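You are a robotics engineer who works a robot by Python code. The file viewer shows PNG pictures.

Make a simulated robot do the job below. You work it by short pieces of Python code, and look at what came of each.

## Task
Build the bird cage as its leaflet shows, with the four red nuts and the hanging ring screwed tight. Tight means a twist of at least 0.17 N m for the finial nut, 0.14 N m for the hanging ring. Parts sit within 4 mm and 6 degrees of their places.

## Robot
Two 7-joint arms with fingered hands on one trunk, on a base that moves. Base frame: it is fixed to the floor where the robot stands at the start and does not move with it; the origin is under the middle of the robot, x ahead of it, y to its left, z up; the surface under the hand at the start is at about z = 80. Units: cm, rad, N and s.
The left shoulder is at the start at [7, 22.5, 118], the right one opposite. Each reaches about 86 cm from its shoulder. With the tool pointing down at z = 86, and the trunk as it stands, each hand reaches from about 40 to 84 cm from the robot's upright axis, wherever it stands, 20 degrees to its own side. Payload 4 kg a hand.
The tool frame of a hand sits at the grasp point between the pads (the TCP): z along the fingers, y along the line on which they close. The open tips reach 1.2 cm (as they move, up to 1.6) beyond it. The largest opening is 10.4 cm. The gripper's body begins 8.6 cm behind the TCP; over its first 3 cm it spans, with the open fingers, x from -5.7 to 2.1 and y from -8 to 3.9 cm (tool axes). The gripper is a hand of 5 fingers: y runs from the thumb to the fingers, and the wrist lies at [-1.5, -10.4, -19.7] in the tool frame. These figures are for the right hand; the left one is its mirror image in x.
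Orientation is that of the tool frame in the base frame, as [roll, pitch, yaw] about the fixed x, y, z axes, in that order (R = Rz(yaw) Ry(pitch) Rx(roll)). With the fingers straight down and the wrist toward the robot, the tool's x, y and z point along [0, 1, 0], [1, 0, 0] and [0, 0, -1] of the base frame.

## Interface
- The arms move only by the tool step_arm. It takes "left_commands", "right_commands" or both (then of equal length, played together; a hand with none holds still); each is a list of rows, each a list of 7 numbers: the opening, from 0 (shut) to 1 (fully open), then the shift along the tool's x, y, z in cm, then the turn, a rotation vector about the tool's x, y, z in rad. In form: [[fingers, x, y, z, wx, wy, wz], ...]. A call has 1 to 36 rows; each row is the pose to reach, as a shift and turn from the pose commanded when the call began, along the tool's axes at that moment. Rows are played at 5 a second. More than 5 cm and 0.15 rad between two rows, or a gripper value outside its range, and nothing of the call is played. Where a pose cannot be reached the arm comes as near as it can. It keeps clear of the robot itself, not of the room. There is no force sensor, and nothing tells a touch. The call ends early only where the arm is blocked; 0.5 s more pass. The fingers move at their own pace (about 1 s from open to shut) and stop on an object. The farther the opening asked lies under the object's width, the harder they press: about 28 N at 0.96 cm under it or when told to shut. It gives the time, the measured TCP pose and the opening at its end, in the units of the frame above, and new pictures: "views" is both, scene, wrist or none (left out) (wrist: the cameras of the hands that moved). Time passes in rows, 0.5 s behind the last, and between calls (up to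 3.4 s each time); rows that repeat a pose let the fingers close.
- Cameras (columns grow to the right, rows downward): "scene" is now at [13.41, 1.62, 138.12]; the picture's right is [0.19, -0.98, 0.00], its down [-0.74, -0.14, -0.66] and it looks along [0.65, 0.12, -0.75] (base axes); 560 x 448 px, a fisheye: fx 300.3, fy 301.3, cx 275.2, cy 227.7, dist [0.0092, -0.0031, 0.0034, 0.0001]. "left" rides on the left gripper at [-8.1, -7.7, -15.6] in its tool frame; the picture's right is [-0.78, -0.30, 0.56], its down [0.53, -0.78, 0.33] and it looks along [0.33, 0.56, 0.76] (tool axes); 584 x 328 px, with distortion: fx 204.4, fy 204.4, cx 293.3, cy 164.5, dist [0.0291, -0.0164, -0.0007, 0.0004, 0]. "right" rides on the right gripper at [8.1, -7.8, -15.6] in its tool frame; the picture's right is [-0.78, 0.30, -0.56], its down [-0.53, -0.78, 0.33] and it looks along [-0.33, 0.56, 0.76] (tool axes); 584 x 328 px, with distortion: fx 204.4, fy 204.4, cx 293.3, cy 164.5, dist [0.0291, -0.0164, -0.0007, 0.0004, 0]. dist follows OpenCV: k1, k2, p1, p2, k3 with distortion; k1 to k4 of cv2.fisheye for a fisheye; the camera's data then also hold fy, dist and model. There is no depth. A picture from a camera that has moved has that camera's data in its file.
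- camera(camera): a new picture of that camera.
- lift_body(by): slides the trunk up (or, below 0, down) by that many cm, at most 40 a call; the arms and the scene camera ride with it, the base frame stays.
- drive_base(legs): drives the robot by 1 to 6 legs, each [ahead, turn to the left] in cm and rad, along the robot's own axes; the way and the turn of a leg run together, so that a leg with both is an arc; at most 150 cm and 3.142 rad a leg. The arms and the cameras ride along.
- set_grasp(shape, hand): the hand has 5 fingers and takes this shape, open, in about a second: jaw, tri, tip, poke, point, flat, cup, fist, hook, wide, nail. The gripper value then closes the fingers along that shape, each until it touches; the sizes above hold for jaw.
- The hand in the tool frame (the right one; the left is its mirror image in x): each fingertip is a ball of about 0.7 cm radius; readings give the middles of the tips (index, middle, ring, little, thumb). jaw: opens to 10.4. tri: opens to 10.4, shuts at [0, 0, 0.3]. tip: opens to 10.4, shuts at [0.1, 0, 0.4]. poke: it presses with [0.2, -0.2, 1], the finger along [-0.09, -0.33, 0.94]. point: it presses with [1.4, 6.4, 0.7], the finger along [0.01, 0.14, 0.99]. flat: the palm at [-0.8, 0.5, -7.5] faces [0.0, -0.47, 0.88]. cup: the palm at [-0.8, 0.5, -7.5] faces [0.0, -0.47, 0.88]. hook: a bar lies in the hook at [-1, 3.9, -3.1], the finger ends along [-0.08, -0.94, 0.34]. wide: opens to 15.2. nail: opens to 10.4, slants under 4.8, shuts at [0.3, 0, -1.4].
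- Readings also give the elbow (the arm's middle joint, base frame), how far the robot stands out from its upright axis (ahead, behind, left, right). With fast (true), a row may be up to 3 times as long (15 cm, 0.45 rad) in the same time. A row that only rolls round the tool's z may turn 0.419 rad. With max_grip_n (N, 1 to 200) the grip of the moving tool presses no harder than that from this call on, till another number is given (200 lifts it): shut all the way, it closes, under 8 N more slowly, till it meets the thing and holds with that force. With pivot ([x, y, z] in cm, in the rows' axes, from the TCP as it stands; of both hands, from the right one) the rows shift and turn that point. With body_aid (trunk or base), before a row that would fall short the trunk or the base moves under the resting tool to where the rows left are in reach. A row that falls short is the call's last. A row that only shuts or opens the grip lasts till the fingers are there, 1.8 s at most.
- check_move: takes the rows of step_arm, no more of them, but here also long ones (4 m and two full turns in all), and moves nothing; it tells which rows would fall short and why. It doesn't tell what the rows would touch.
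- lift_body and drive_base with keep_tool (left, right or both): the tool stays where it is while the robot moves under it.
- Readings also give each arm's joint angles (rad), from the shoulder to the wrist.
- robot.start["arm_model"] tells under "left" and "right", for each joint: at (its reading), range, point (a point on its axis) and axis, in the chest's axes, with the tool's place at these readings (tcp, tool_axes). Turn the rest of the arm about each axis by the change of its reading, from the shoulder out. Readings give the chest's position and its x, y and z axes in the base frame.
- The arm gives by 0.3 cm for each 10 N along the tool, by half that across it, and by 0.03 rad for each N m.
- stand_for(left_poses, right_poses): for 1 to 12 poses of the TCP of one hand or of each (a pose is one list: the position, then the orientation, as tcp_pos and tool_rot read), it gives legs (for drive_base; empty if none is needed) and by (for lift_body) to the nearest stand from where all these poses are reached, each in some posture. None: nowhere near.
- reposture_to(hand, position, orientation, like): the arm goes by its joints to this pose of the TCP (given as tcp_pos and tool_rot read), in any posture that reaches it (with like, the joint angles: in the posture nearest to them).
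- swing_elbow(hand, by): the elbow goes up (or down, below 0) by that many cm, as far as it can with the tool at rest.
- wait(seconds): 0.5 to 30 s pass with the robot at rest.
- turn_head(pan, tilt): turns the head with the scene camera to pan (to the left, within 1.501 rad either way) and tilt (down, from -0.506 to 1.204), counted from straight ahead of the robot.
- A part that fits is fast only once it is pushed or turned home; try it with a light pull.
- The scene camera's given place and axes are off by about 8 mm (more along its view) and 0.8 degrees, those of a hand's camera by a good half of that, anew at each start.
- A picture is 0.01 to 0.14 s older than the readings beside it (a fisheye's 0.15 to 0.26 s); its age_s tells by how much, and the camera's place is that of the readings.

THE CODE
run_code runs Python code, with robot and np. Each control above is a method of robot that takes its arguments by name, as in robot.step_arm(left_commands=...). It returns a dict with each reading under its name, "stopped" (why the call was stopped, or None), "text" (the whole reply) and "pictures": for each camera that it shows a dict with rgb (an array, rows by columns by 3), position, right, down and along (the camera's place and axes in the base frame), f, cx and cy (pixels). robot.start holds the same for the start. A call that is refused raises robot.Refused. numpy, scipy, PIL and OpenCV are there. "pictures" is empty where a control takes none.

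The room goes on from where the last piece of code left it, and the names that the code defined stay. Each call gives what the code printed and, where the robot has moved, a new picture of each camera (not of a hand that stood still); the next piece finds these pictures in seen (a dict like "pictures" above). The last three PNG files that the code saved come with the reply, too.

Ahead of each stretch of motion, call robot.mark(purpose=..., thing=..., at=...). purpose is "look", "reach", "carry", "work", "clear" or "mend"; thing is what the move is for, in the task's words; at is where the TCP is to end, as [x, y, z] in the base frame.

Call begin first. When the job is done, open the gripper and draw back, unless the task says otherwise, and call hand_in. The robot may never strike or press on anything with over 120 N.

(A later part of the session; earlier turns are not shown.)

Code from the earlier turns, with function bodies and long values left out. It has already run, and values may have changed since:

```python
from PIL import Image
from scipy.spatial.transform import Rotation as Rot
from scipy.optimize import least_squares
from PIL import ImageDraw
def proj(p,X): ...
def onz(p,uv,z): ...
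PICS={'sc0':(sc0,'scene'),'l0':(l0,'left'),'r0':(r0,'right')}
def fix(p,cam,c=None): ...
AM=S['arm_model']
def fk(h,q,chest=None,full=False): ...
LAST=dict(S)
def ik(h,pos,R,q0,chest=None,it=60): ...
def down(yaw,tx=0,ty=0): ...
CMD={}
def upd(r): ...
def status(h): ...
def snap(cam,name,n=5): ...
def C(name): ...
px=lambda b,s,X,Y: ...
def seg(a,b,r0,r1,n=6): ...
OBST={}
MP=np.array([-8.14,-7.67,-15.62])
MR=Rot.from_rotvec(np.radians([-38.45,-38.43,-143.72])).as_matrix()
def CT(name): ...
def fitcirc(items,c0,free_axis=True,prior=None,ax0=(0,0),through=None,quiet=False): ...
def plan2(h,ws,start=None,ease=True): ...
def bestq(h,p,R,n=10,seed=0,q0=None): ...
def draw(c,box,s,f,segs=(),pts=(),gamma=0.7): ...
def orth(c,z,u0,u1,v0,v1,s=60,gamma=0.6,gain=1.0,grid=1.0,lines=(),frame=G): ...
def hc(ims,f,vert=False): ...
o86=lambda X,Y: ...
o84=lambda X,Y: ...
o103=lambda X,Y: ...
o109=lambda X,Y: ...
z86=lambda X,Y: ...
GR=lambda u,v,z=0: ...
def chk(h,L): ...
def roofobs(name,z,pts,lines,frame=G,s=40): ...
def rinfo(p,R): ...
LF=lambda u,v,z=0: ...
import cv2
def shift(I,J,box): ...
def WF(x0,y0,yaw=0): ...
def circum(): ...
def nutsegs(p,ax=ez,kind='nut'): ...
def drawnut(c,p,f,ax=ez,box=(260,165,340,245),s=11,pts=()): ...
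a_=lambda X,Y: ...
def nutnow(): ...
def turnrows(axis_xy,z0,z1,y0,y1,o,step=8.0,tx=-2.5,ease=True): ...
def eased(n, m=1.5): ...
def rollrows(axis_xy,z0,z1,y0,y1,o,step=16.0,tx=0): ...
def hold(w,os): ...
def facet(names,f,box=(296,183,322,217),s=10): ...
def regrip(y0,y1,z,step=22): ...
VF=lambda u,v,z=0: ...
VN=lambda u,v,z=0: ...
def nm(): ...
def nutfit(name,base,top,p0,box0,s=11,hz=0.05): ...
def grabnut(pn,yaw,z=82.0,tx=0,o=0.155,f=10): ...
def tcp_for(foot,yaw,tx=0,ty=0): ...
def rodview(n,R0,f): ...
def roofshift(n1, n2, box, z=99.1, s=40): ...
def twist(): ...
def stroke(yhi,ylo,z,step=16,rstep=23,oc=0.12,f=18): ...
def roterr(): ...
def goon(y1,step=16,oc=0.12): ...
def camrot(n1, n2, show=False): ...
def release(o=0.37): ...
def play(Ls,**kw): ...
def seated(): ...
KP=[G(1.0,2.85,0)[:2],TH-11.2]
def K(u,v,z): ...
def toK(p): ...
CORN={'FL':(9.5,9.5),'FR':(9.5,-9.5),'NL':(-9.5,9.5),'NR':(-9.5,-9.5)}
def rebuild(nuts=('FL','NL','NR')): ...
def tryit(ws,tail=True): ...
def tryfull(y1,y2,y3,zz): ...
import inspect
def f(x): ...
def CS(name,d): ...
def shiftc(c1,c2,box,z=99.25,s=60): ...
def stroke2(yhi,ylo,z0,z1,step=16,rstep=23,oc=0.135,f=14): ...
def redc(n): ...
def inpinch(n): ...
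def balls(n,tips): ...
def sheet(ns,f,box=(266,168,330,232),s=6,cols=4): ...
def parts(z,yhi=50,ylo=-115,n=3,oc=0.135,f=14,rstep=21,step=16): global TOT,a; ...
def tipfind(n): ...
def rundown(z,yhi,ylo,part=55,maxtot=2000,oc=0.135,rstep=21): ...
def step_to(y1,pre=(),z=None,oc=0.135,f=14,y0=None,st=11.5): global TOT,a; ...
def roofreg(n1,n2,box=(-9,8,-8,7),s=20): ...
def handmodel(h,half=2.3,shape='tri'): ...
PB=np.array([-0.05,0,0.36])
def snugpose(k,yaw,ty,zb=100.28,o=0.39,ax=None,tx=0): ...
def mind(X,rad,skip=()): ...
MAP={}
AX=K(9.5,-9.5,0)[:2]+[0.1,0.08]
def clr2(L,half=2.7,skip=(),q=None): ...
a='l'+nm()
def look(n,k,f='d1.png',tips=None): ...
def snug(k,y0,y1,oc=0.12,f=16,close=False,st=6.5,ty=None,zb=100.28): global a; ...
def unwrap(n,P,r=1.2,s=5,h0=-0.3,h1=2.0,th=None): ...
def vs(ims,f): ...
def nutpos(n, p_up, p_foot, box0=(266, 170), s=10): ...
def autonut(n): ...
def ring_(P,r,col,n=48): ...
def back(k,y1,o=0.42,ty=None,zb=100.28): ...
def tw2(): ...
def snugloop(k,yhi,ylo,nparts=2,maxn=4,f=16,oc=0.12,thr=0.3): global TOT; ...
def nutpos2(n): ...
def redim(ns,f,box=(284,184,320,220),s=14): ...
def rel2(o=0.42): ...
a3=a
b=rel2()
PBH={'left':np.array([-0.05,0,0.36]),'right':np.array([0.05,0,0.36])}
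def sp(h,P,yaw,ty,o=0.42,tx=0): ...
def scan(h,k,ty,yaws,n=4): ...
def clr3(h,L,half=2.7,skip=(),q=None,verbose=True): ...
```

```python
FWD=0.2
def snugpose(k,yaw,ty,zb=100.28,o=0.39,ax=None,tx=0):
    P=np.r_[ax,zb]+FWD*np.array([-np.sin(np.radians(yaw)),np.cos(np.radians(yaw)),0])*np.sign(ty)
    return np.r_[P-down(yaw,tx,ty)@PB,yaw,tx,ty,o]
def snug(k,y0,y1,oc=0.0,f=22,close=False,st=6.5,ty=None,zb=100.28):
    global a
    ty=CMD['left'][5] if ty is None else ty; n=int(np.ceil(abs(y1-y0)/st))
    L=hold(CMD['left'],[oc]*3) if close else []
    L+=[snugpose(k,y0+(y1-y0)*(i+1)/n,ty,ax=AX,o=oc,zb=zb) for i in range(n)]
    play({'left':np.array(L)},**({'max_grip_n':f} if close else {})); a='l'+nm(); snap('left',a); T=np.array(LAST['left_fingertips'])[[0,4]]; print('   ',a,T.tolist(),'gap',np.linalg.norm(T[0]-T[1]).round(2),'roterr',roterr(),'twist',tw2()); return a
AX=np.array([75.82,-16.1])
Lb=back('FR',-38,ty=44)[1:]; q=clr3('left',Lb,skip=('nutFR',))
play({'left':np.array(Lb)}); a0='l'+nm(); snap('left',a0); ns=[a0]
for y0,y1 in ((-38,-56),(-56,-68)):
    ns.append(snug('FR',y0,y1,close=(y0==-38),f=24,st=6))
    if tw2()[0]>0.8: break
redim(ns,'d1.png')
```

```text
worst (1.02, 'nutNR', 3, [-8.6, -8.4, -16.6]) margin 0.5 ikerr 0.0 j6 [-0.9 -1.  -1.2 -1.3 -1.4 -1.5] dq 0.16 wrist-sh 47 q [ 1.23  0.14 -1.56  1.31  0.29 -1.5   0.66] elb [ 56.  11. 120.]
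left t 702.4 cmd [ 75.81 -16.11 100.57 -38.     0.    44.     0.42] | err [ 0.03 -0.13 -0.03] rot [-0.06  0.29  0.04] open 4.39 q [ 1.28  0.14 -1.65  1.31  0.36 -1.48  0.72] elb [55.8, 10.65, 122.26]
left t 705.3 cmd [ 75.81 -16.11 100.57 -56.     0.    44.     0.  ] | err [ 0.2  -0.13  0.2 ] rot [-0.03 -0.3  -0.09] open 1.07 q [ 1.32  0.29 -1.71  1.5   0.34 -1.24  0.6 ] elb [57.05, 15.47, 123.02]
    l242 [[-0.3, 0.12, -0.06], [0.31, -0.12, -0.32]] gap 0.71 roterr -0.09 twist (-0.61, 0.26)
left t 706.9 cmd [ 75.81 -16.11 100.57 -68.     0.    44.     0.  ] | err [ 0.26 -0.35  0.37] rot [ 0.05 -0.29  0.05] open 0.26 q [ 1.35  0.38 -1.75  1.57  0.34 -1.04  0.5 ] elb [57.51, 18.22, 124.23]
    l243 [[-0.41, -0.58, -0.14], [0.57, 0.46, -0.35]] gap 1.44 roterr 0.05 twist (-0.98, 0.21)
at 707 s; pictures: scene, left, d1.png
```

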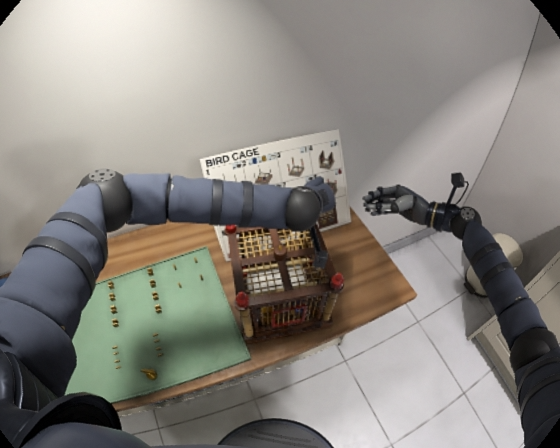

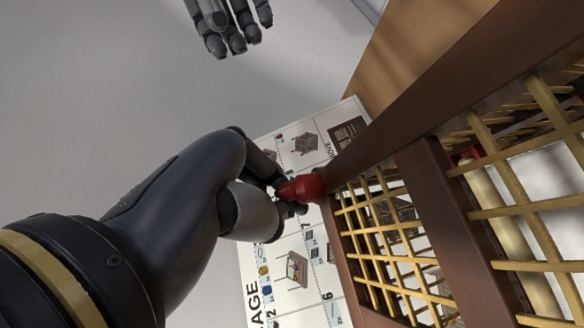

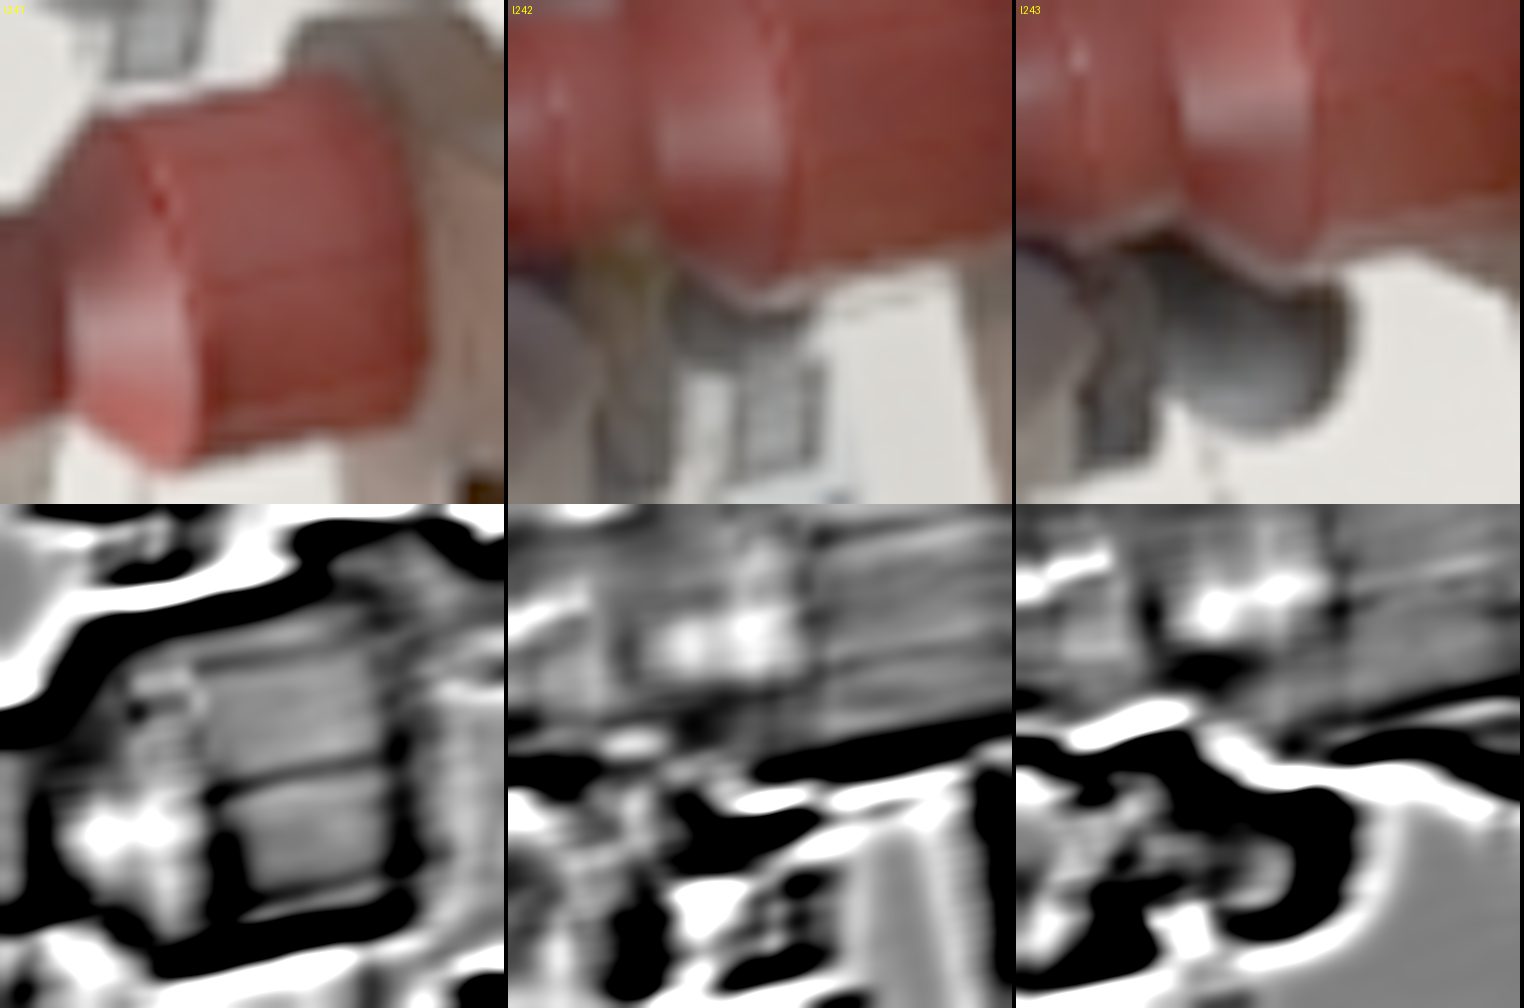

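```python
robot.mark(purpose='mend',thing='red nut',at=list(CMD['left'][:3].round(2)))
play({'left':np.array(hold(CMD['left'],[0.5]))}); b='l'+nm(); snap('left',b); s_='s'+nm(); snap('scene',s_); print(b,s_,LAST['left_fingertips'])
c=C(s_); S=[]
for k,(u,v) in CORN.items(): S+=[(K(u,v,99.3),K(u,v,103.2),'cyan')]
S+=[(K(0,0,99.3),K(0,0,102.4),'cyan')]
draw(c,(190,170,380,350),5,'d1.png',S,[],gamma=0.7)
draw(CT(b),(255,150,355,245),9,'d2.png',nutsegs(K(9.5,-9.5,99.35)),[],gamma=0.55)
```

```text
left t 708.8 cmd [ 75.81 -16.11 100.57 -68.     0.    44.     0.5 ] | err [ 0.04 -0.04  0.05] rot [ 0.03 -0.24  0.05] open 5.2 q [ 1.34  0.38 -1.75  1.58  0.34 -1.04  0.51] elb [57.42, 18.76, 124.2]
l244 s245 [[-0.01, 3.27, 0.4], [0.87, -0.41, -4.62], [2.59, -0.68, -5.52], [3.56, -0.79, -6.17], [-0.05, -3.42, 0.37]]
at 709 s; pictures: scene, left, d1.png, d2.png
```

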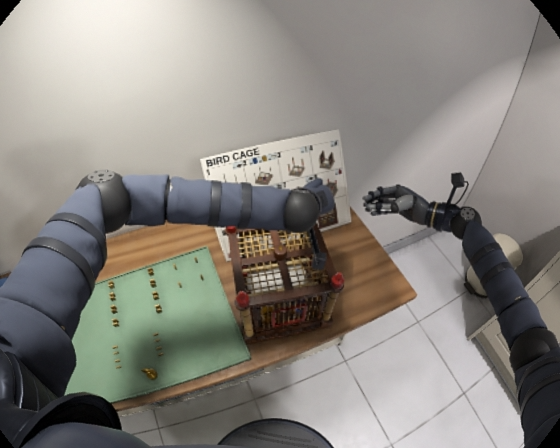

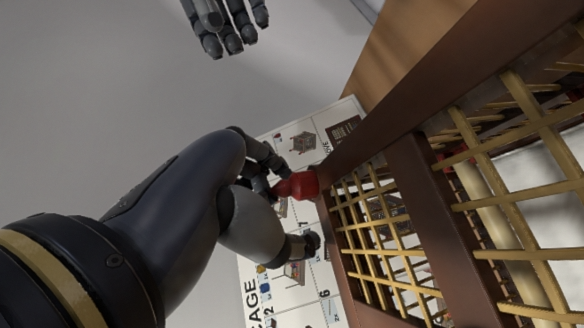

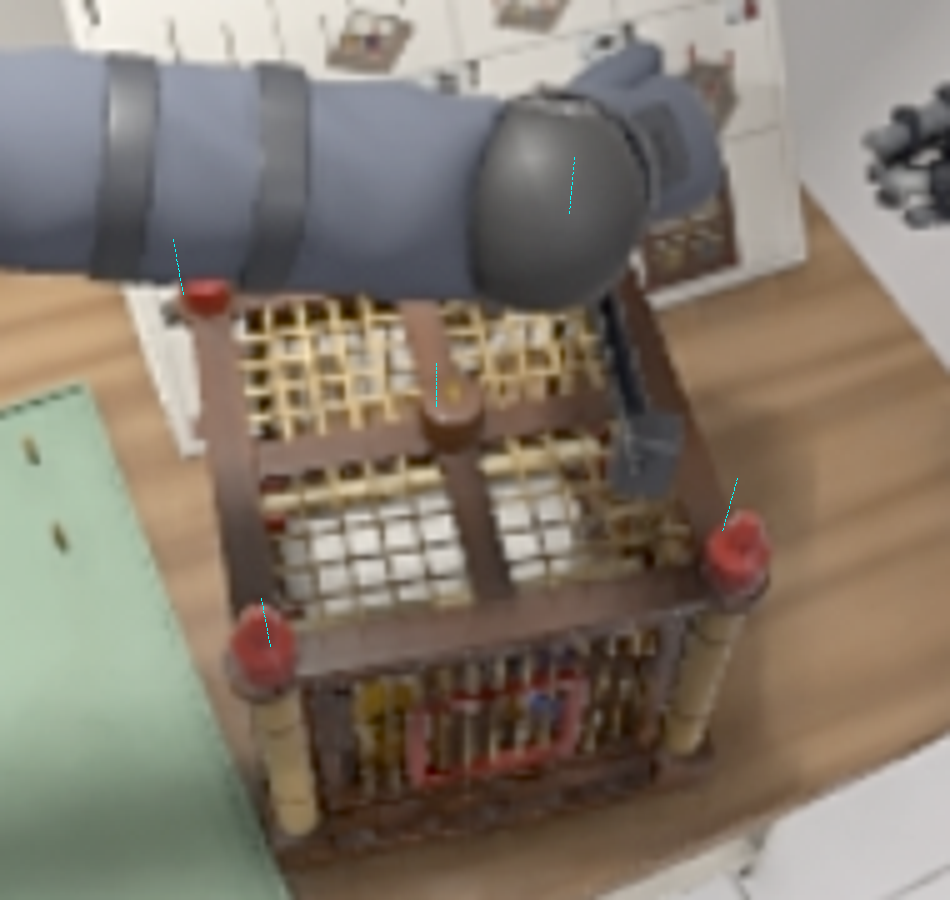

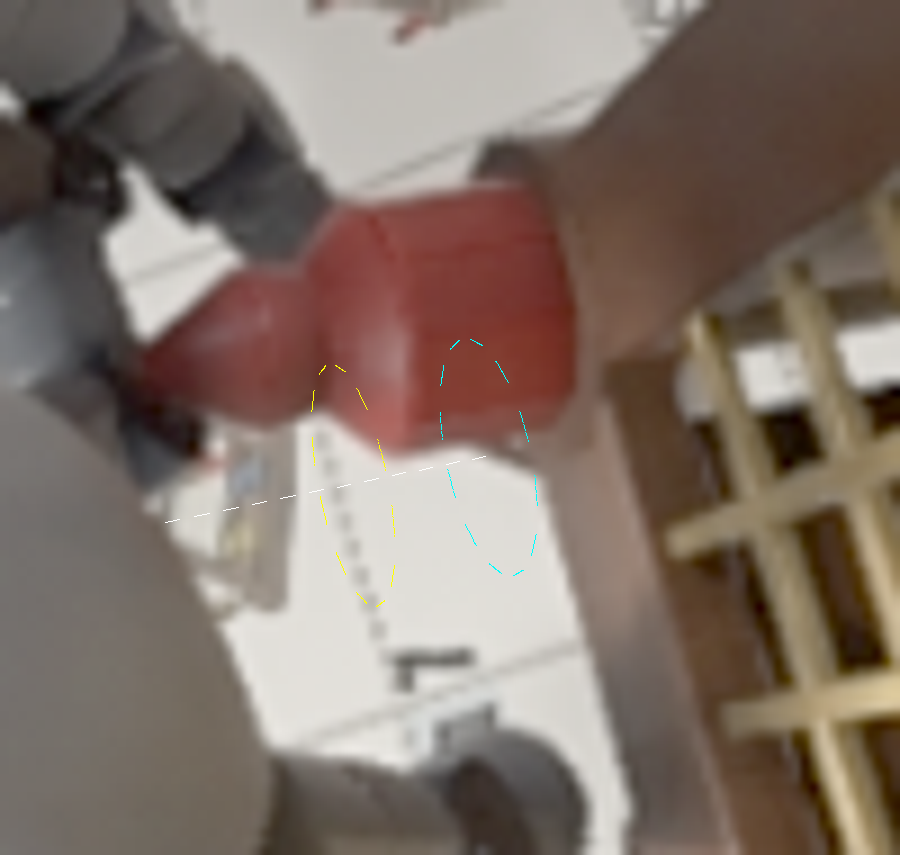

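```python
cs=C(s_); P=lambda X,Y,z:onz(cs,px((190,170),5,X,Y),z)
print('NL',P(264,645,100.9),'NR',P(739,552,100.9),'FL',P(206,298,100.0),'boss',P(452,400,101.35))
def fitK(items,KP0):
    old=[np.array(KP[0]),KP[1]]
    def f(x):
        KP[0]=x[:2]; KP[1]=x[2]; return np.concatenate([w*(K(*uv,0)[:2]-np.array(p)[:2]) for uv,p,w in items])
    s=least_squares(f,KP0); r=f(s.x); print(s.x,r.round(2)); return s.x
cl=CT(b); uvn=lambda L_:np.array([px((255,150),9,*q) for q in L_])
pf=fitcirc([(cl,uvn([(525,188),(552,230),(570,280),(577,340),(570,400),(555,425)]),0,1.22),(cl,uvn([(345,204),(385,235),(407,300),(412,380),(400,447)]),1.6,1.22)],np.array([74.2,-17.5,99.35]),free_axis=False,prior=np.array([2,2,0.04]))[0]
x=fitK([(CORN['NL'],P(264,645,100.9),1),(CORN['NR'],P(739,552,100.9),1),(CORN['FL'],P(206,298,100.0),0.7),((0,0),P(452,400,101.35),1),(CORN['FR'],pf,2)],[64,-9,6])
rebuild(nuts=('FL','NL','NR','FR')); OA=np.array([v[0] for v in OBST.values()]); OB_=np.array([v[1] for v in OBST.values()]); ORr=np.array([v[2] for v in OBST.values()]); ON=list(OBST)
hc([orth(CT(n),99.3,-2,12,-12,2,50,0.55,1.2,1,frame=K) for n in (b,)],'d1.png')
print(K(9.5,-9.5,0),pf)
```

```text
NL [ 52.94  -0.58 100.9 ] NR [ 54.95 -19.38 100.9 ] FL [ 71.52   1.43 100.  ] boss [ 63.46  -8.93 101.35]
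fit [ 73.92 -17.45  99.34] axis [  0.   0. 100.] rms 0.2025477727042127
[63.41 -9.    6.21] [-0.    0.    0.04 -0.09  0.22  0.03 -0.05 -0.07 -0.07  0.07]
[ 73.88 -17.42   0.  ] [ 73.92 -17.45  99.34]
at 709 s; pictures: d1.png
```

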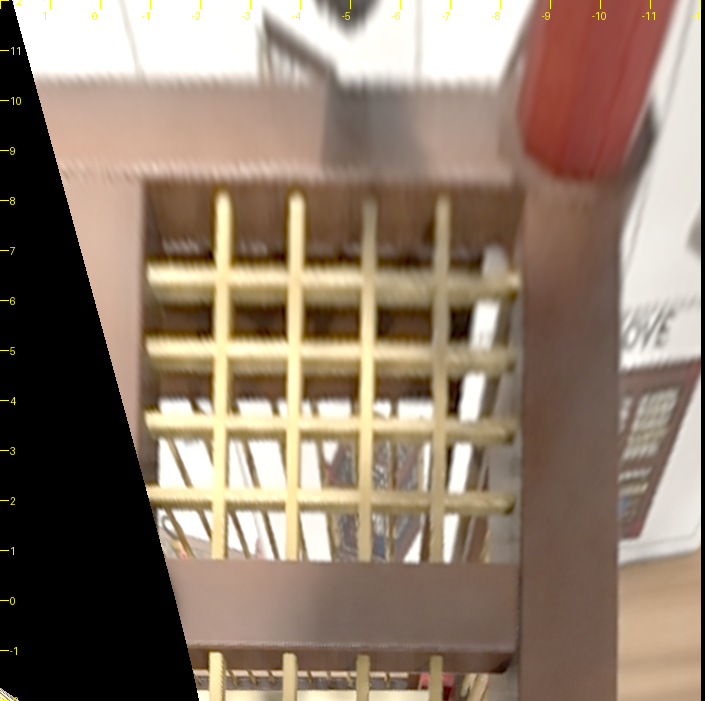

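```python
def ikfix(h,pos,R,q0,j,val,it=40):
    q=np.array(q0,float); q[j]=val; lo,hi=np.array(AM[h]['range']).T; fr=[i for i in range(7) if i!=j]
    for k in range(it):
        p,Rt,pts,axs=fk(h,q,None,True); e=np.r_[(pos-p)/20,Rot.from_matrix(R@Rt.T).as_rotvec()]
        if np.abs(e).max()<1e-3: break
        J=np.r_[np.cross(axs,p-pts).T/20,axs.T][:,fr]; dq=J.T@np.linalg.solve(J@J.T+1e-3*np.eye(6),e); dq*=min(1,.3/max(1e-9,np.abs(dq).max())); q[fr]=np.clip(q[fr]+dq,lo[fr]+.01,hi[fr]-.01)
    return q,np.abs(e).max()<3e-3,pts[3]
def fam(h,k,ty,yaws,j3s,q0):
    hm=handmodel(h,2.7,'tip'); far=hm[hm[:,2]<-1.0]; print(h,k,ty,'clear',[(y,round(float(mind(far[:,:3]@down(y,0,ty).T+sp(h,K(*CORN[k],100.3),y,ty)[:3],far[:,3],skip=('nut'+k,))[0]),1)) for y in yaws])
    for j3 in j3s:
        q=np.array(q0); row=[]
        for y in yaws:
            w=sp(h,K(*CORN[k],100.3),y,ty); q1,ok,el=ikfix(h,w[:3],down(*w[3:6]),q,2,j3)
            if ok: q=q1
            row.append('%+.1f,%+.1f,%+.1f|%.1f z%d'%(q1[4],q1[5],q1[6],q1[3],el[2]) if ok else '-')
        print('  j3',j3,'  '.join(row))
print(down(*CMD['right'][3:6]).round(2))
fam('right','FR',80,[-40,-30,-20,-10,0],[-0.8,-1.3,-1.8,-2.2],LAST['right_joint angles'])
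fam('right','NR',80,[-40,-25,-10,5,20],[-0.8,-1.3,-1.8,-2.2],LAST['right_joint angles'])
fam('left','FR',-68,[-15,-25,-35,-45,-55,-65],[-1.0,-1.5,-2.0],[1.3,0.4,-1.6,1.2,2.2,-0.9,0])
```

```text
[[ 0.19  0.98  0.1 ]
 [ 0.19 -0.14  0.97]
 [ 0.96 -0.17 -0.22]]
right FR 80 clear [(-40, 0.4), (-30, 0.5), (-20, 0.4), (-10, 0.6), (0, 1.0)]
  j3 -0.8 -  -2.1,+0.1,-2.1|1.4 z104  -  -  -
  j3 -1.3 -  -1.1,-0.2,-2.7|1.4 z110  -2.8,-0.2,-1.1|1.2 z111  -  -
  j3 -1.8 -0.8,-0.7,-2.7|1.4 z116  -1.1,-0.5,-2.4|1.4 z117  -1.8,-0.4,-1.7|1.2 z118  -2.4,-0.5,-1.1|1.0 z118  -2.8,-0.7,-0.8|0.8 z118
  j3 -2.2 -0.7,-0.9,-2.4|1.4 z122  -1.0,-0.7,-2.1|1.4 z123  -1.5,-0.6,-1.7|1.2 z123  -1.9,-0.7,-1.3|1.0 z122  -2.3,-0.8,-0.9|0.8 z121
right NR 80 clear [(-40, 2.6), (-25, 2.5), (-10, 2.4), (5, 1.8), (20, 1.3)]
  j3 -0.8 -  -  -  -  -
  j3 -1.3 -  -1.3,-0.3,-2.7|1.9 z112  -2.8,-0.2,-1.2|1.8 z113  -  -
  j3 -1.8 -1.0,-0.9,-2.9|2.0 z115  -1.3,-0.6,-2.5|1.9 z118  -2.0,-0.4,-1.8|1.8 z119  -2.8,-0.6,-1.0|1.6 z119  -
  j3 -2.2 -0.9,-1.1,-2.7|2.0 z120  -1.2,-0.8,-2.4|1.9 z122  -1.7,-0.6,-1.9|1.8 z123  -2.3,-0.7,-1.3|1.6 z124  -2.7,-0.9,-1.0|1.3 z124
left FR -68 clear [(-15, -1.0), (-25, -1.0), (-35, 0.9), (-45, 0.9), (-55, 0.9), (-65, 1.0)]
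  j3 -1.0 +1.7,-0.3,+0.5|1.4 z111  +2.1,-0.5,+0.0|1.2 z111  +2.3,-0.8,-0.2|1.0 z112  +2.3,-1.1,-0.4|0.6 z114  -  -
  j3 -1.5 -  -  +2.9,-0.7,-0.5|1.0 z118  +2.8,-1.0,-0.5|0.6 z118  -  -
  j3 -2.0 -  -  -  -  -  -
at 709 s; pictures: none, as the robot has not moved
```

```python
poly=np.array([(0,200),(90,190),(200,115),(260,115),(310,170),(320,235),(285,265),(200,328),(0,328)],np.float32)
def camat(w):
    R=down(*w[3:6]); q=dict(PICS[b][0]); q['position']=w[:3]+R@MP; q['right'],q['down'],q['along']=(R@MR).T; return fix(q,'left')
for uv in ((0,4),(0,-4),(-4,0),(4,0)):
  for ty in (10,25,40):
    for yaw in (-65,-80,-95,-110):
        w=np.r_[K(*uv,100.03)-down(yaw,0,ty)@PB,yaw,0,ty,0]; c=camat(w); U=proj(c,np.array([K(9.5,-9.5,100.2),K(-9.5,-9.5,100.2)]))
        vis=[(10<u[0]<574 and 12<u[1]<316 and cv2.pointPolygonTest(poly,(float(u[0]),float(u[1])),True)<-12) for u in U]
        if all(vis):
            print(uv,ty,yaw,U.round(0).tolist(),[round(np.linalg.norm(c['position']-K(u_,-9.5,100))) for u_ in (9.5,-9.5)],end=' '); clr3('left',[w]*3,0.8)
```

```text
at 709 s; pictures: none, as the robot has not moved
```

```python
for uv in ((0,4),(-4,0)):
  for ty in (5,25,40):
    for yaw in (-70,-90,-110,-130):
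        w=np.r_[K(*uv,100.03)-down(yaw,0,ty)@PB,yaw,0,ty,0]; c=camat(w); U=proj(c,np.array([K(9.5,-9.5,100.2),K(-9.5,-9.5,100.2)]))
        vis=[bool(10<u[0]<574 and 12<u[1]<316 and cv2.pointPolygonTest(poly,(float(u[0]),float(u[1])),True)<-8) for u in U]
        print(uv,ty,yaw,U.round(0).tolist(),vis,[round(np.linalg.norm(c['position']-K(u_,-9.5,100))) for u_ in (9.5,-9.5)])
```

```text
(0, 4) 5 -70 [[235.0, 131.0], [357.0, 43.0]] [False, True] [32, 24]
(0, 4) 5 -90 [[217.0, 165.0], [310.0, 60.0]] [False, True] [32, 27]
(0, 4) 5 -110 [[206.0, 204.0], [274.0, 85.0]] [False, True] [32, 29]
(0, 4) 5 -130 [[200.0, 248.0], [246.0, 114.0]] [False, False] [32, 31]
(0, 4) 25 -70 [[247.0, 135.0], [329.0, 15.0]] [False, True] [33, 22]
(0, 4) 25 -90 [[241.0, 170.0], [292.0, 47.0]] [False, True] [34, 25]
(0, 4) 25 -110 [[238.0, 206.0], [268.0, 82.0]] [False, True] [34, 29]
(0, 4) 25 -130 [[240.0, 245.0], [253.0, 117.0]] [False, False] [34, 31]
(0, 4) 40 -70 [[257.0, 136.0], [294.0, 1.0]] [False, False] [33, 20]
(0, 4) 40 -90 [[258.0, 170.0], [273.0, 43.0]] [False, True] [35, 25]
(0, 4) 40 -110 [[261.0, 204.0], [263.0, 82.0]] [False, True] [35, 29]
(0, 4) 40 -130 [[267.0, 240.0], [258.0, 118.0]] [False, False] [35, 32]
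(-4, 0) 5 -70 [[218.0, 165.0], [329.0, 96.0]] [False, True] [32, 22]
(-4, 0) 5 -90 [[206.0, 204.0], [299.0, 105.0]] [False, True] [32, 24]
(-4, 0) 5 -110 [[200.0, 247.0], [274.0, 121.0]] [False, False] [32, 26]
(-4, 0) 5 -130 [[203.0, 297.0], [255.0, 142.0]] [False, False] [30, 27]
(-4, 0) 25 -70 [[241.0, 169.0], [311.0, 85.0]] [False, True] [34, 20]
(-4, 0) 25 -90 [[238.0, 205.0], [288.0, 100.0]] [False, True] [34, 23]
(-4, 0) 25 -110 [[239.0, 244.0], [272.0, 120.0]] [False, False] [34, 25]
(-4, 0) 25 -130 [[246.0, 287.0], [261.0, 145.0]] [False, False] [33, 27]
(-4, 0) 40 -70 [[258.0, 169.0], [291.0, 82.0]] [False, True] [35, 19]
(-4, 0) 40 -90 [[261.0, 203.0], [278.0, 98.0]] [False, True] [35, 23]
(-4, 0) 40 -110 [[266.0, 239.0], [271.0, 121.0]] [False, False] [35, 25]
(-4, 0) 40 -130 [[276.0, 278.0], [267.0, 145.0]] [False, False] [34, 28]
at 709 s; pictures: none, as the robot has not moved
```

```python
wS=np.r_[K(0,4.6,100.05)-down(-40,0,28)@PB,-40,0,28,0.03]; c=camat(wS); print(wS,proj(c,np.array([K(9.5,-9.5,100.2),K(-9.5,-9.5,100.2)])).round(0))
LS=plan2('left',[dict(d=[0,0,4.6],n=2,o=0.4),dict(p=wS[:3]+[1.5,-2,5.0],yaw=-44,ty=30,o=0.05),dict(p=wS[:3]+[0,0,1.6],yaw=-40,ty=28,o=0.03,n=2),dict(p=wS[:3]+[0,0,0.3],n=2)])
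clr3('left',LS,1.5); chk('left',LS); print(len(LS))
# right hand
TYR=80; PF=K(9.5,-9.5,100.3); wg=sp('right',PF,-2,TYR); zt=down(*wg[3:6])[:,2]
wpre=wg.copy(); wpre[:3]+=-zt*8+[0,0,1.5]
q,ok,el=ikfix('right',wpre[:3],down(*wpre[3:6]),[1.3,0.3,-2.1,1.1,-2.2,-0.8,-1.0],2,-2.05); print(wpre,q.round(2),ok,el); qpre=q
print(CMD['right'],LAST['right_joint angles'])
```

```text
[ 62.83  -4.52 100.39 -40.     0.    28.     0.03] [[267.  78.]
 [422. -29.]]
worst (0.06, 'boss', 10, [-0.4, 2.5, -2.2]) margin 0.38 ikerr 0.0 j6 [-1.1 -1.1 -1.2 -1.3 -1.4 -1.5 -1.6 -1.6 -1.6 -1.6 -1.6] dq 0.11 wrist-sh 35 q [ 1.19  0.62 -1.6   2.11  0.39 -1.6   0.95] elb [ 55.  27. 121.]
every row is in reach
left fingertips at the last pose, as now bent (base frame): [[65.5, -6.5, 100.3], [61.6, -5.4, 105.1], [62.1, -4.4, 106.7], [62.4, -3.9, 107.8], [60.3, -2.3, 100.4]]
11
[ 73.59 -25.65 103.2   -2.     0.    80.     0.42] [ 1.29  0.41 -2.05  0.81 -2.54 -0.86 -0.78] True [ 36.5  -45.23 122.23]
[ 71.   -30.   105.47 -45.    38.    74.     0.12] [0.787, 0.538, -0.749, 1.121, -1.093, 0.834, -2.896]
at 709 s; pictures: scene
```

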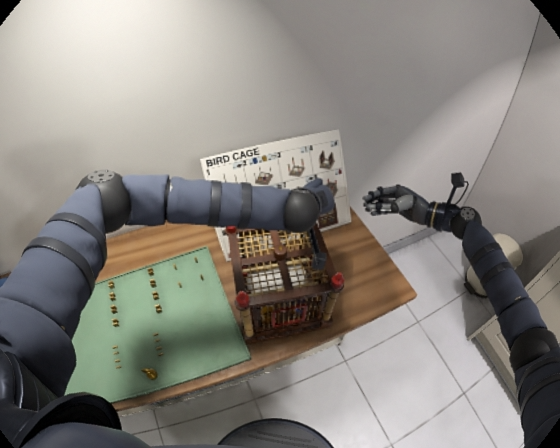

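```python
wS=np.r_[K(0,5.8,100.05)-down(-40,0,28)@PB,-40,0,28,0.03]
LS=plan2('left',[dict(d=[0,0,4.6],n=2,o=0.4),dict(p=wS[:3]+[1.2,-1.5,5.0],yaw=-44,ty=30,o=0.05),dict(p=wS[:3]+[0,0,1.6],yaw=-40,ty=28,o=0.03,n=2),dict(p=wS[:3]+[0,0,0.2],n=1.5),dict(p=wS[:3]+[0,0,-0.6],n=1.5)])
clr3('left',LS,1.0)
q0=np.array(LAST['right_joint angles']); hm=handmodel('right',5.8,'jaw')
def jpath(q0,q1,h='right',hm=hm):
    out=[]
    for t in np.linspace(0,1,11):
        p,R,pts,_=fk(h,q0+(q1-q0)*t,None,True); X=hm[:,:3]@R.T+p; d=mind(X,hm[:,3]); out.append((p.round(0).tolist(),round(float(d[0]),1),str(d[1])[:5],round((X[:,2]-hm[:,3]).min())))
    return out
for o in jpath(q0,qpre): print(o)
```

```text
worst (0.52, 'boss', 12, [-0.6, 2.6, -3.5]) margin 0.36 ikerr 0.0 j6 [-1.1 -1.2 -1.4 -1.6 -1.6 -1.6 -1.6] dq 0.1 wrist-sh 34 q [ 1.16  0.66 -1.6   2.13  0.36 -1.58  0.95] elb [ 55.  28. 121.]
([71.0, -30.0, 106.0], 11.6, 'roof_', 101)
([74.0, -31.0, 102.0], 10.0, 'roof_', 97)
([77.0, -32.0, 100.0], 9.7, 'discF', 95)
([79.0, -33.0, 99.0], 9.9, 'discF', 94)
([81.0, -34.0, 99.0], 10.3, 'leaf_', 95)
([82.0, -34.0, 100.0], 10.0, 'leaf_', 96)
([82.0, -33.0, 102.0], 9.9, 'leaf_', 98)
([82.0, -31.0, 103.0], 8.9, 'nutFR', 99)
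([80.0, -29.0, 104.0], 7.1, 'nutFR', 100)
([77.0, -27.0, 104.0], 6.3, 'nutFR', 100)
([74.0, -26.0, 103.0], 6.6, 'roof_', 99)
at 709 s; pictures: none, as the robot has not moved
```

```python
wS=np.r_[K(0,6.3,100.05)-down(-40,0,28)@PB,-40,0,28,0.03]
LS=plan2('left',[dict(d=[0,0,4.6],n=2,o=0.4),dict(p=wS[:3]+[1.2,-1.5,5.0],yaw=-44,ty=30,o=0.05),dict(p=wS[:3]+[0,0,1.6],yaw=-40,ty=28,o=0.03,n=2),dict(p=wS[:3]+[0,0,0.2],n=1.5),dict(p=wS[:3]+[0,0,-0.6],n=1.5)])
robot.mark(purpose='reach',thing='roof (steady the cage)',at=list(LS[-1][:3].round(2)))
play({'left':LS}); print(LAST['left_fingertips'])
robot.mark(purpose='reach',thing='red nut',at=list(wg[:3].round(2)))
upd(robot.set_grasp(shape='tip',hand='right'))
r=upd(robot.reposture_to(hand='right',position=[float(x) for x in wpre[:3]],orientation=[float(x) for x in Rot.from_matrix(down(*wpre[3:6])).as_euler('xyz')],like=[float(x) for x in qpre]))
CMD['right']=np.r_[wpre[:6],1.0]; print(r['stopped'],r['text'][:200]); status('right'); status('left'); print(LAST['right_fingertips'])
al='l'+nm(); snap('left',al); ar='r'+nm(); snap('right',ar); print(al,ar)
```

```text
left t 711.9 cmd [ 62.65  -2.83  99.79 -40.    -0.    28.     0.03] | err [-0.02 -0.43  0.81] rot [-0.04 -0.79 -0.04] open 0.25 q [ 1.25  0.67 -1.67  2.15  0.4  -1.58  1.  ] elb [55.28, 27.76, 122.43]
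[[-0.06, 0.77, 0.41], [0.88, -0.38, -4.7], [2.59, -0.68, -5.52], [3.72, -0.73, -6.19], [0.03, -1.01, 0.23]]
None time_s: 715.8
left_tcp_pos: [62.63, -3.19, 100.57]
left_tool_rot: [3.126, -0.498, 0.879]
left_opening: 0.25
left_shape: tip
left_fingertips: [[-0.06, 0.77, 0.41], [0.88, -0.38, -4.7], [2.59, -0.68, -5
right t 715.8 cmd [ 73.59 -25.65 103.2   -2.     0.    80.     1.  ] | err [-0.08  0.01  0.1 ] rot [-0.25 -0.07  0.04] open 9.74 q [ 1.31  0.41 -2.08  0.81 -2.51 -0.86 -0.8 ] elb [36.32, -45.19, 122.42]
left t 715.8 cmd [ 62.65  -2.83  99.79 -40.    -0.    28.     0.03] | err [-0.02 -0.36  0.78] rot [-0.09 -0.95 -0.06] open 0.25 q [ 1.25  0.66 -1.68  2.15  0.39 -1.57  1.  ] elb [55.39, 27.6, 122.54]
[[0.01, 5.9, 0.18], [-0.89, -0.41, -4.69], [-2.58, -0.71, -5.51], [-3.61, -0.75, -6.24], [0.02, -5.92, 0.05]]
l246 r247
at 721 s; pictures: scene, right, left
```

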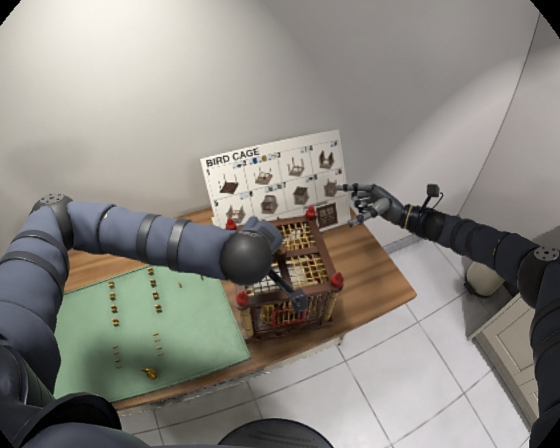

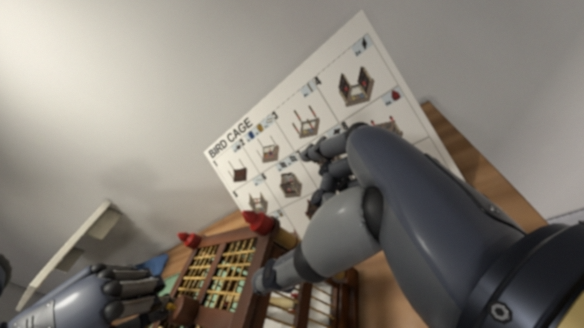

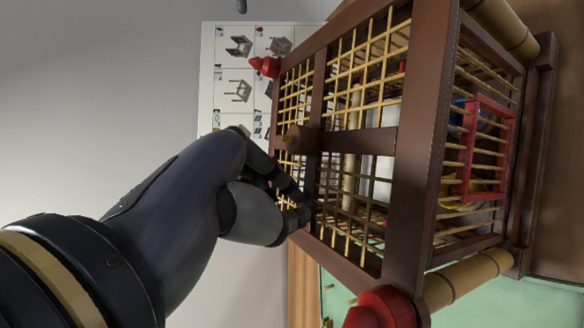

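```python
ws=wg.copy(); ws[:3]+=-zt*3+[0,0,0.15]
LR=plan2('right',[dict(p=ws[:3],o=0.48,n=3),dict(p=wg[:3],o=0.42,n=3)])
clr3('right',LR,2.9,skip=('nutFR',))
play({'right':LR}); al='l'+nm(); snap('left',al); ar='r'+nm(); snap('right',ar); print(al,ar,LAST['right_fingertips'])
def rballs(c,n=None):
    rd=LAST; p=np.array(rd['right_tcp_pos']); R=Rot.from_euler('xyz',rd['right_tool_rot']).as_matrix(); S=[]
    for t in np.array(rd['right_fingertips'])[[0,4]]:
        q=p+R@t; d=q-c['position']; d/=np.linalg.norm(d); e1=np.cross(d,[0,0,1]); e1/=np.linalg.norm(e1); e2=np.cross(d,e1)
        P_=[q+0.7*(np.cos(x)*e1+np.sin(x)*e2) for x in np.linspace(0,2*np.pi,25)]; S+=[(P_[i],P_[i+1],'lime') for i in range(0,24,2)]
    return S
def both(k,f='d1.png'):
    P=K(*CORN[k],99.35); ims=[]
    for n,hw in ((al,32),(ar,45)):
        c=C(n); u=proj(c,(P+[0,0,1])[None])[0].round().astype(int); u=np.clip(u,hw,[584-hw,328-hw])
        draw(c,(u[0]-hw,u[1]-hw,u[0]+hw,u[1]+hw),int(360/hw),'t.png',rballs(c)+nutsegs(P),[],gamma=0.55); ims.append(Image.open('t.png').copy())
    hc(ims,f)
both('FR')
```

```text
worst (0.93, 'roof_0', 5, [-0.0, -4.1, -2.2]) margin 0.4 ikerr 0.0 j6 [-0.9 -0.8 -0.8 -0.8 -0.8 -0.8] dq 0.04 wrist-sh 60 q [ 1.27  0.28 -2.12  0.84 -2.34 -0.76 -0.95] elb [ 38. -42. 121.]
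right t 725.5 cmd [ 73.87 -17.78 100.31  -2.    -0.    80.     0.42] | err [-0.14  0.04  0.07] rot [-0.07 -0.08  0.04] open 4.13 q [ 1.23  0.3  -2.01  0.84 -2.46 -0.73 -0.91] elb [38.07, -41.88, 120.23]
l248 r249 [[-0.01, 2.89, 0.42], [-0.89, -0.41, -4.69], [-2.58, -0.71, -5.51], [-3.75, -0.8, -6.09], [-0.06, -3.0, 0.24]]
at 726 s; pictures: scene, right, t.png, d1.png
```

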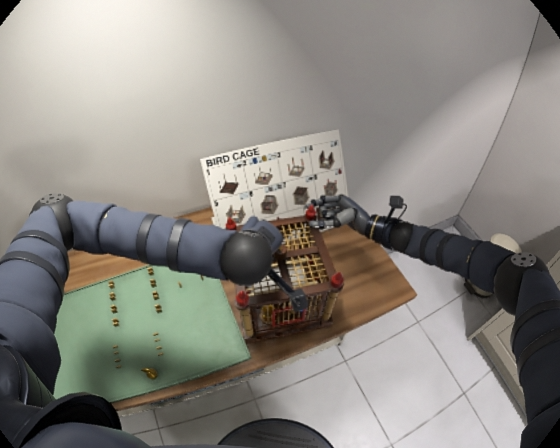

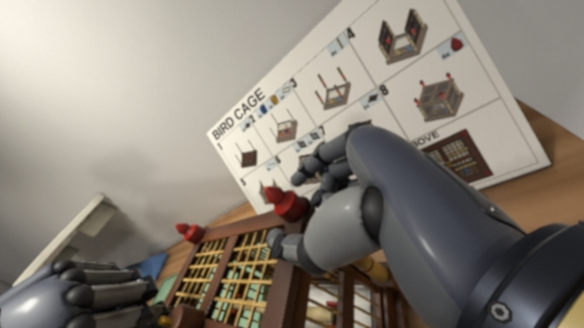

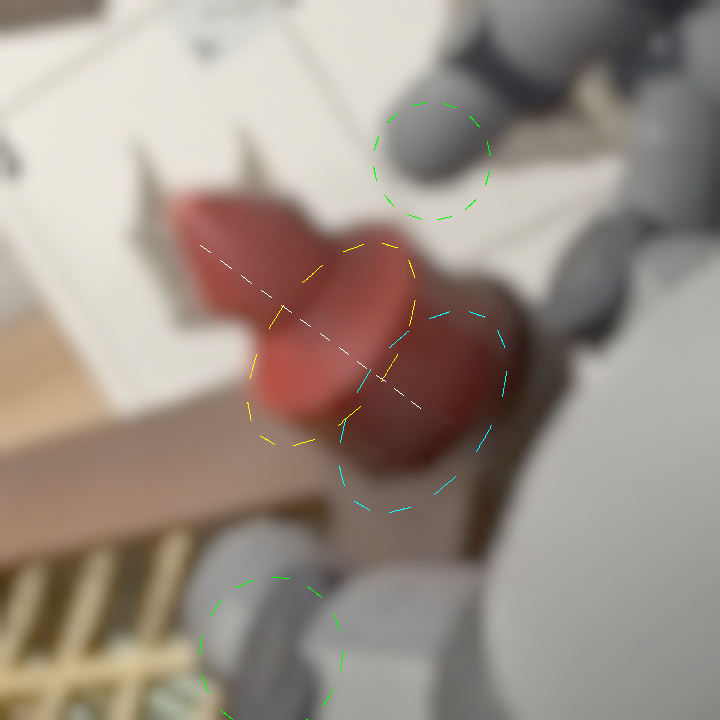

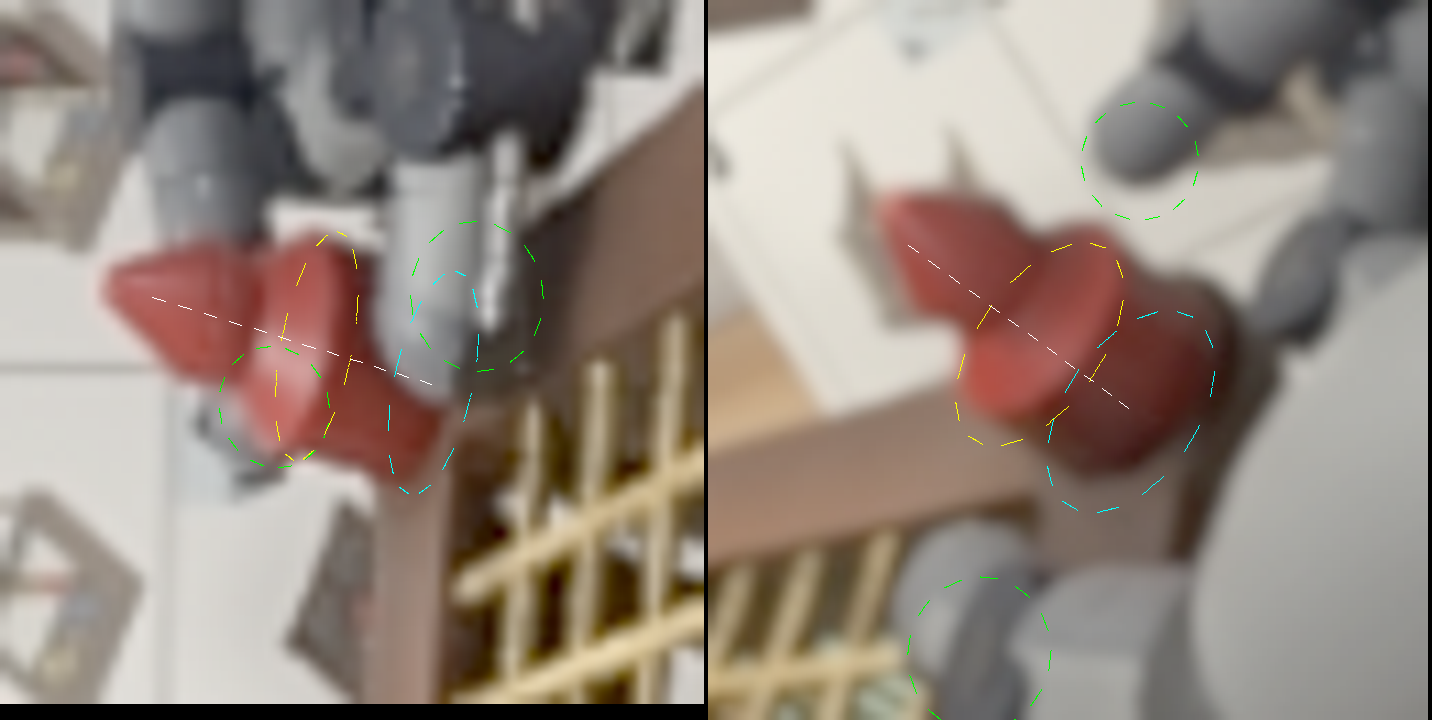

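```python
c=C(al); u=proj(c,K(9.5,-9.5,100.35)[None])[0].round().astype(int); print(u); BL=(u[0]-28,u[1]-24,u[0]+24,u[1]+20)
draw(c,BL,20,'d1.png',[],[],gamma=0.6)
c=C(ar); u=proj(c,K(9.5,-9.5,100.35)[None])[0].round().astype(int); print(u); BR=(u[0]-35,u[1]-42,u[0]+35,u[1]+48)
draw(c,BR,11,'d2.png',[],[],gamma=0.6); print(BL,BR)
```

```text
[271  67]
[288 208]
(np.int64(243), np.int64(43), np.int64(295), np.int64(87)) (np.int64(253), np.int64(166), np.int64(323), np.int64(256))
at 726 s; pictures: d1.png, d2.png
```

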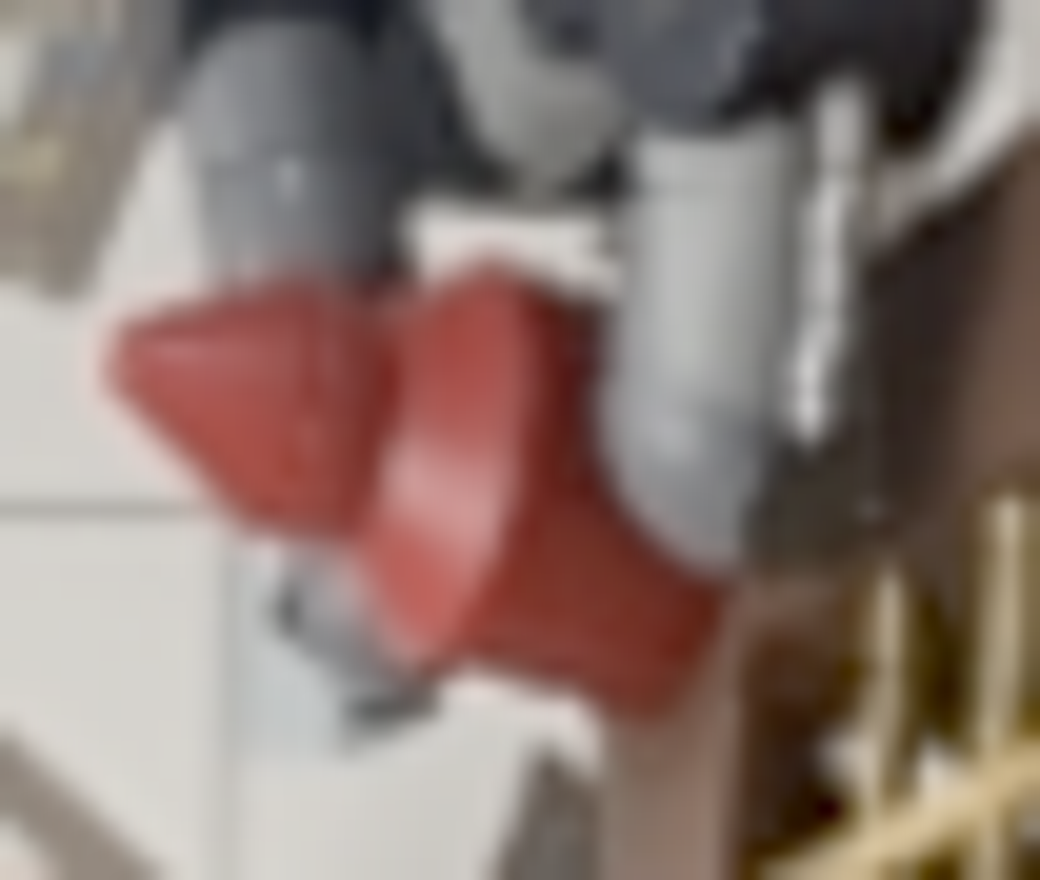

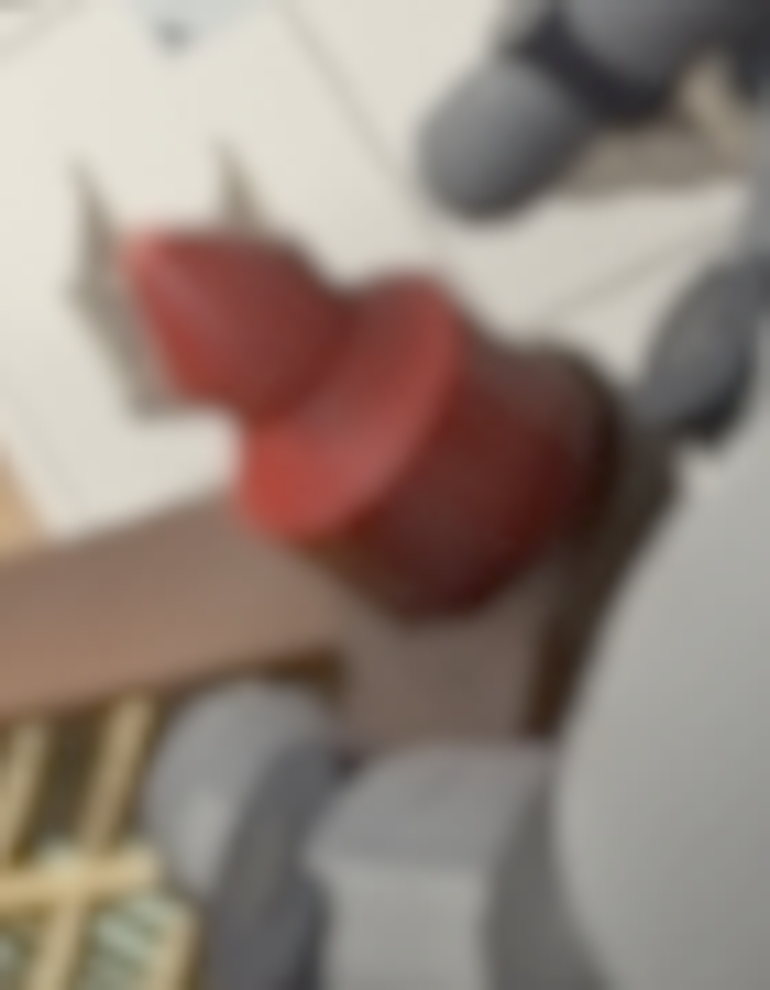

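```python
def shifted(c,rv,t):
    q=dict(c); Rr=Rot.from_rotvec(rv).as_matrix()
    for k_ in ('right','down','along'): q[k_]=Rr@np.array(c[k_])
    q['position']=np.array(c['position'])+t; return q
cl,cr=C(al),C(ar); pR=np.array(LAST['right_tcp_pos']); RR=Rot.from_euler('xyz',LAST['right_tool_rot']).as_matrix(); TB=pR+np.array(LAST['right_fingertips'])[[0,4]]@RR.T
oL=[np.array(px(BL[:2],20,*q)) for q in ((455,466),(103,360),(737,433))]; oR=[np.array(px(BR[:2],11,*q)) for q in ((352,405),(125,238),(488,148),(245,780))]
def f(x):
    N=x[:3]; c1=shifted(cl,x[3:6],x[6:9]); c2=shifted(cr,x[9:12],x[12:15]); tip=N+[0,0,2.35+x[15]]
    r1=proj(c1,np.array([N,tip,TB[1]]))-np.array(oL); r2=proj(c2,np.array([N,tip,TB[0],TB[1]]))-np.array(oR)
    return np.r_[r1.ravel()/0.4,r2.ravel()/0.6,x[3:6]/0.008,x[6:9]/0.3,x[9:12]/0.008,x[12:15]/0.3,x[15]/0.1]
s=least_squares(f,np.r_[K(9.5,-9.5,100.95),np.zeros(13)]); cov=np.linalg.inv(s.jac.T@s.jac)
print(s.x.round(3),s.fun[:14].round(1),np.sqrt(np.diag(cov))[:3].round(2))
print('top ring centre - ball middle',(s.x[:3]-TB.mean(0)).round(2),'ball middle',TB.mean(0).round(2))
RFIX=(s.x[9:12].copy(),s.x[12:15].copy(),RR.copy())
```

```text
[ 73.59 -17.67 100.88   0.     0.    -0.01  -0.15  -0.19  -0.1   -0.    -0.01   0.01  -0.44  -0.24  -0.13  -0.  ] [ 0.8  0.4 -0.4 -0.5 -0.3  0.  -1.  -0.4  0.7  0.1 -1.3 -1.1  1.4  1.4] [0.06 0.05 0.06]
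top ring centre - ball middle [-0.09 -0.25  0.59] ball middle [ 73.69 -17.42 100.29]
at 726 s; pictures: none, as the robot has not moved
```

```python
PF=np.array([73.8,-17.66,100.25])
def rsn(h,P,y0,y1,ty,oc=0.0,f=20,close=False,st=6.0):
    global al,ar
    n=int(np.ceil(abs(y1-y0)/st)); L=[]
    if close: w=sp(h,P,y0,ty,CMD[h][6]); L=[w]+hold(w,[oc]*2)
    L+=[sp(h,P,y0+(y1-y0)*(i+1)/n,ty,oc) for i in range(n)]
    play({h:np.array(L)},**({'max_grip_n':f} if close else {})); al='l'+nm(); snap('left',al); ar='r'+nm(); snap('right',ar)
    T=np.array(LAST[h+'_fingertips'])[[0,4]]; print('   ',al,ar,T.tolist(),'gap',np.linalg.norm(T[0]-T[1]).round(2)); return np.linalg.norm(T[0]-T[1])
def crops(pairs,f,bl=None,br=(258,172,328,242),sl=11,sr=7):
    rows_=[]
    for side,box,s in ((0,bl or BL,sl),(1,br,sr)):
        ims=[]
        for p in pairs:
            im=PICS[p[side]][0]['rgb'][box[1]:box[3],box[0]:box[2]]; im=(255*(im/255.)**0.55).astype(np.uint8); I=Image.fromarray(cv2.resize(im,None,fx=s,fy=s,interpolation=cv2.INTER_CUBIC)); ImageDraw.Draw(I).text((4,4),p[side],fill='yellow'); ims.append(I)
        W=Image.new('RGB',(sum(i.size[0]+4 for i in ims),ims[0].size[1])); x=0
        for i in ims: W.paste(i,(x,0)); x+=i.size[0]+4
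        rows_.append(W)
    vs(rows_,f)
robot.mark(purpose='work',thing='red nut',at=list(PF.round(2)))
prs=[(al,ar)]
g=rsn('right',PF,-2,-2,TYR,close=True); prs.append((al,ar))
crops(prs,'d1.png')
```

```text
right t 727.4 cmd [ 73.79 -18.02 100.26  -2.     0.    80.     0.  ] | err [ 0.06 -0.45 -0.08] rot [-0.3  -0.08 -0.48] open 0.08 q [ 1.23  0.31 -2.02  0.84 -2.46 -0.74 -0.91] elb [37.66, -42.42, 119.94]
    l250 r251 [[0.07, 1.01, 0.47], [0.01, -0.66, 0.31]] gap 1.68
at 728 s; pictures: scene, right, left, d1.png
```

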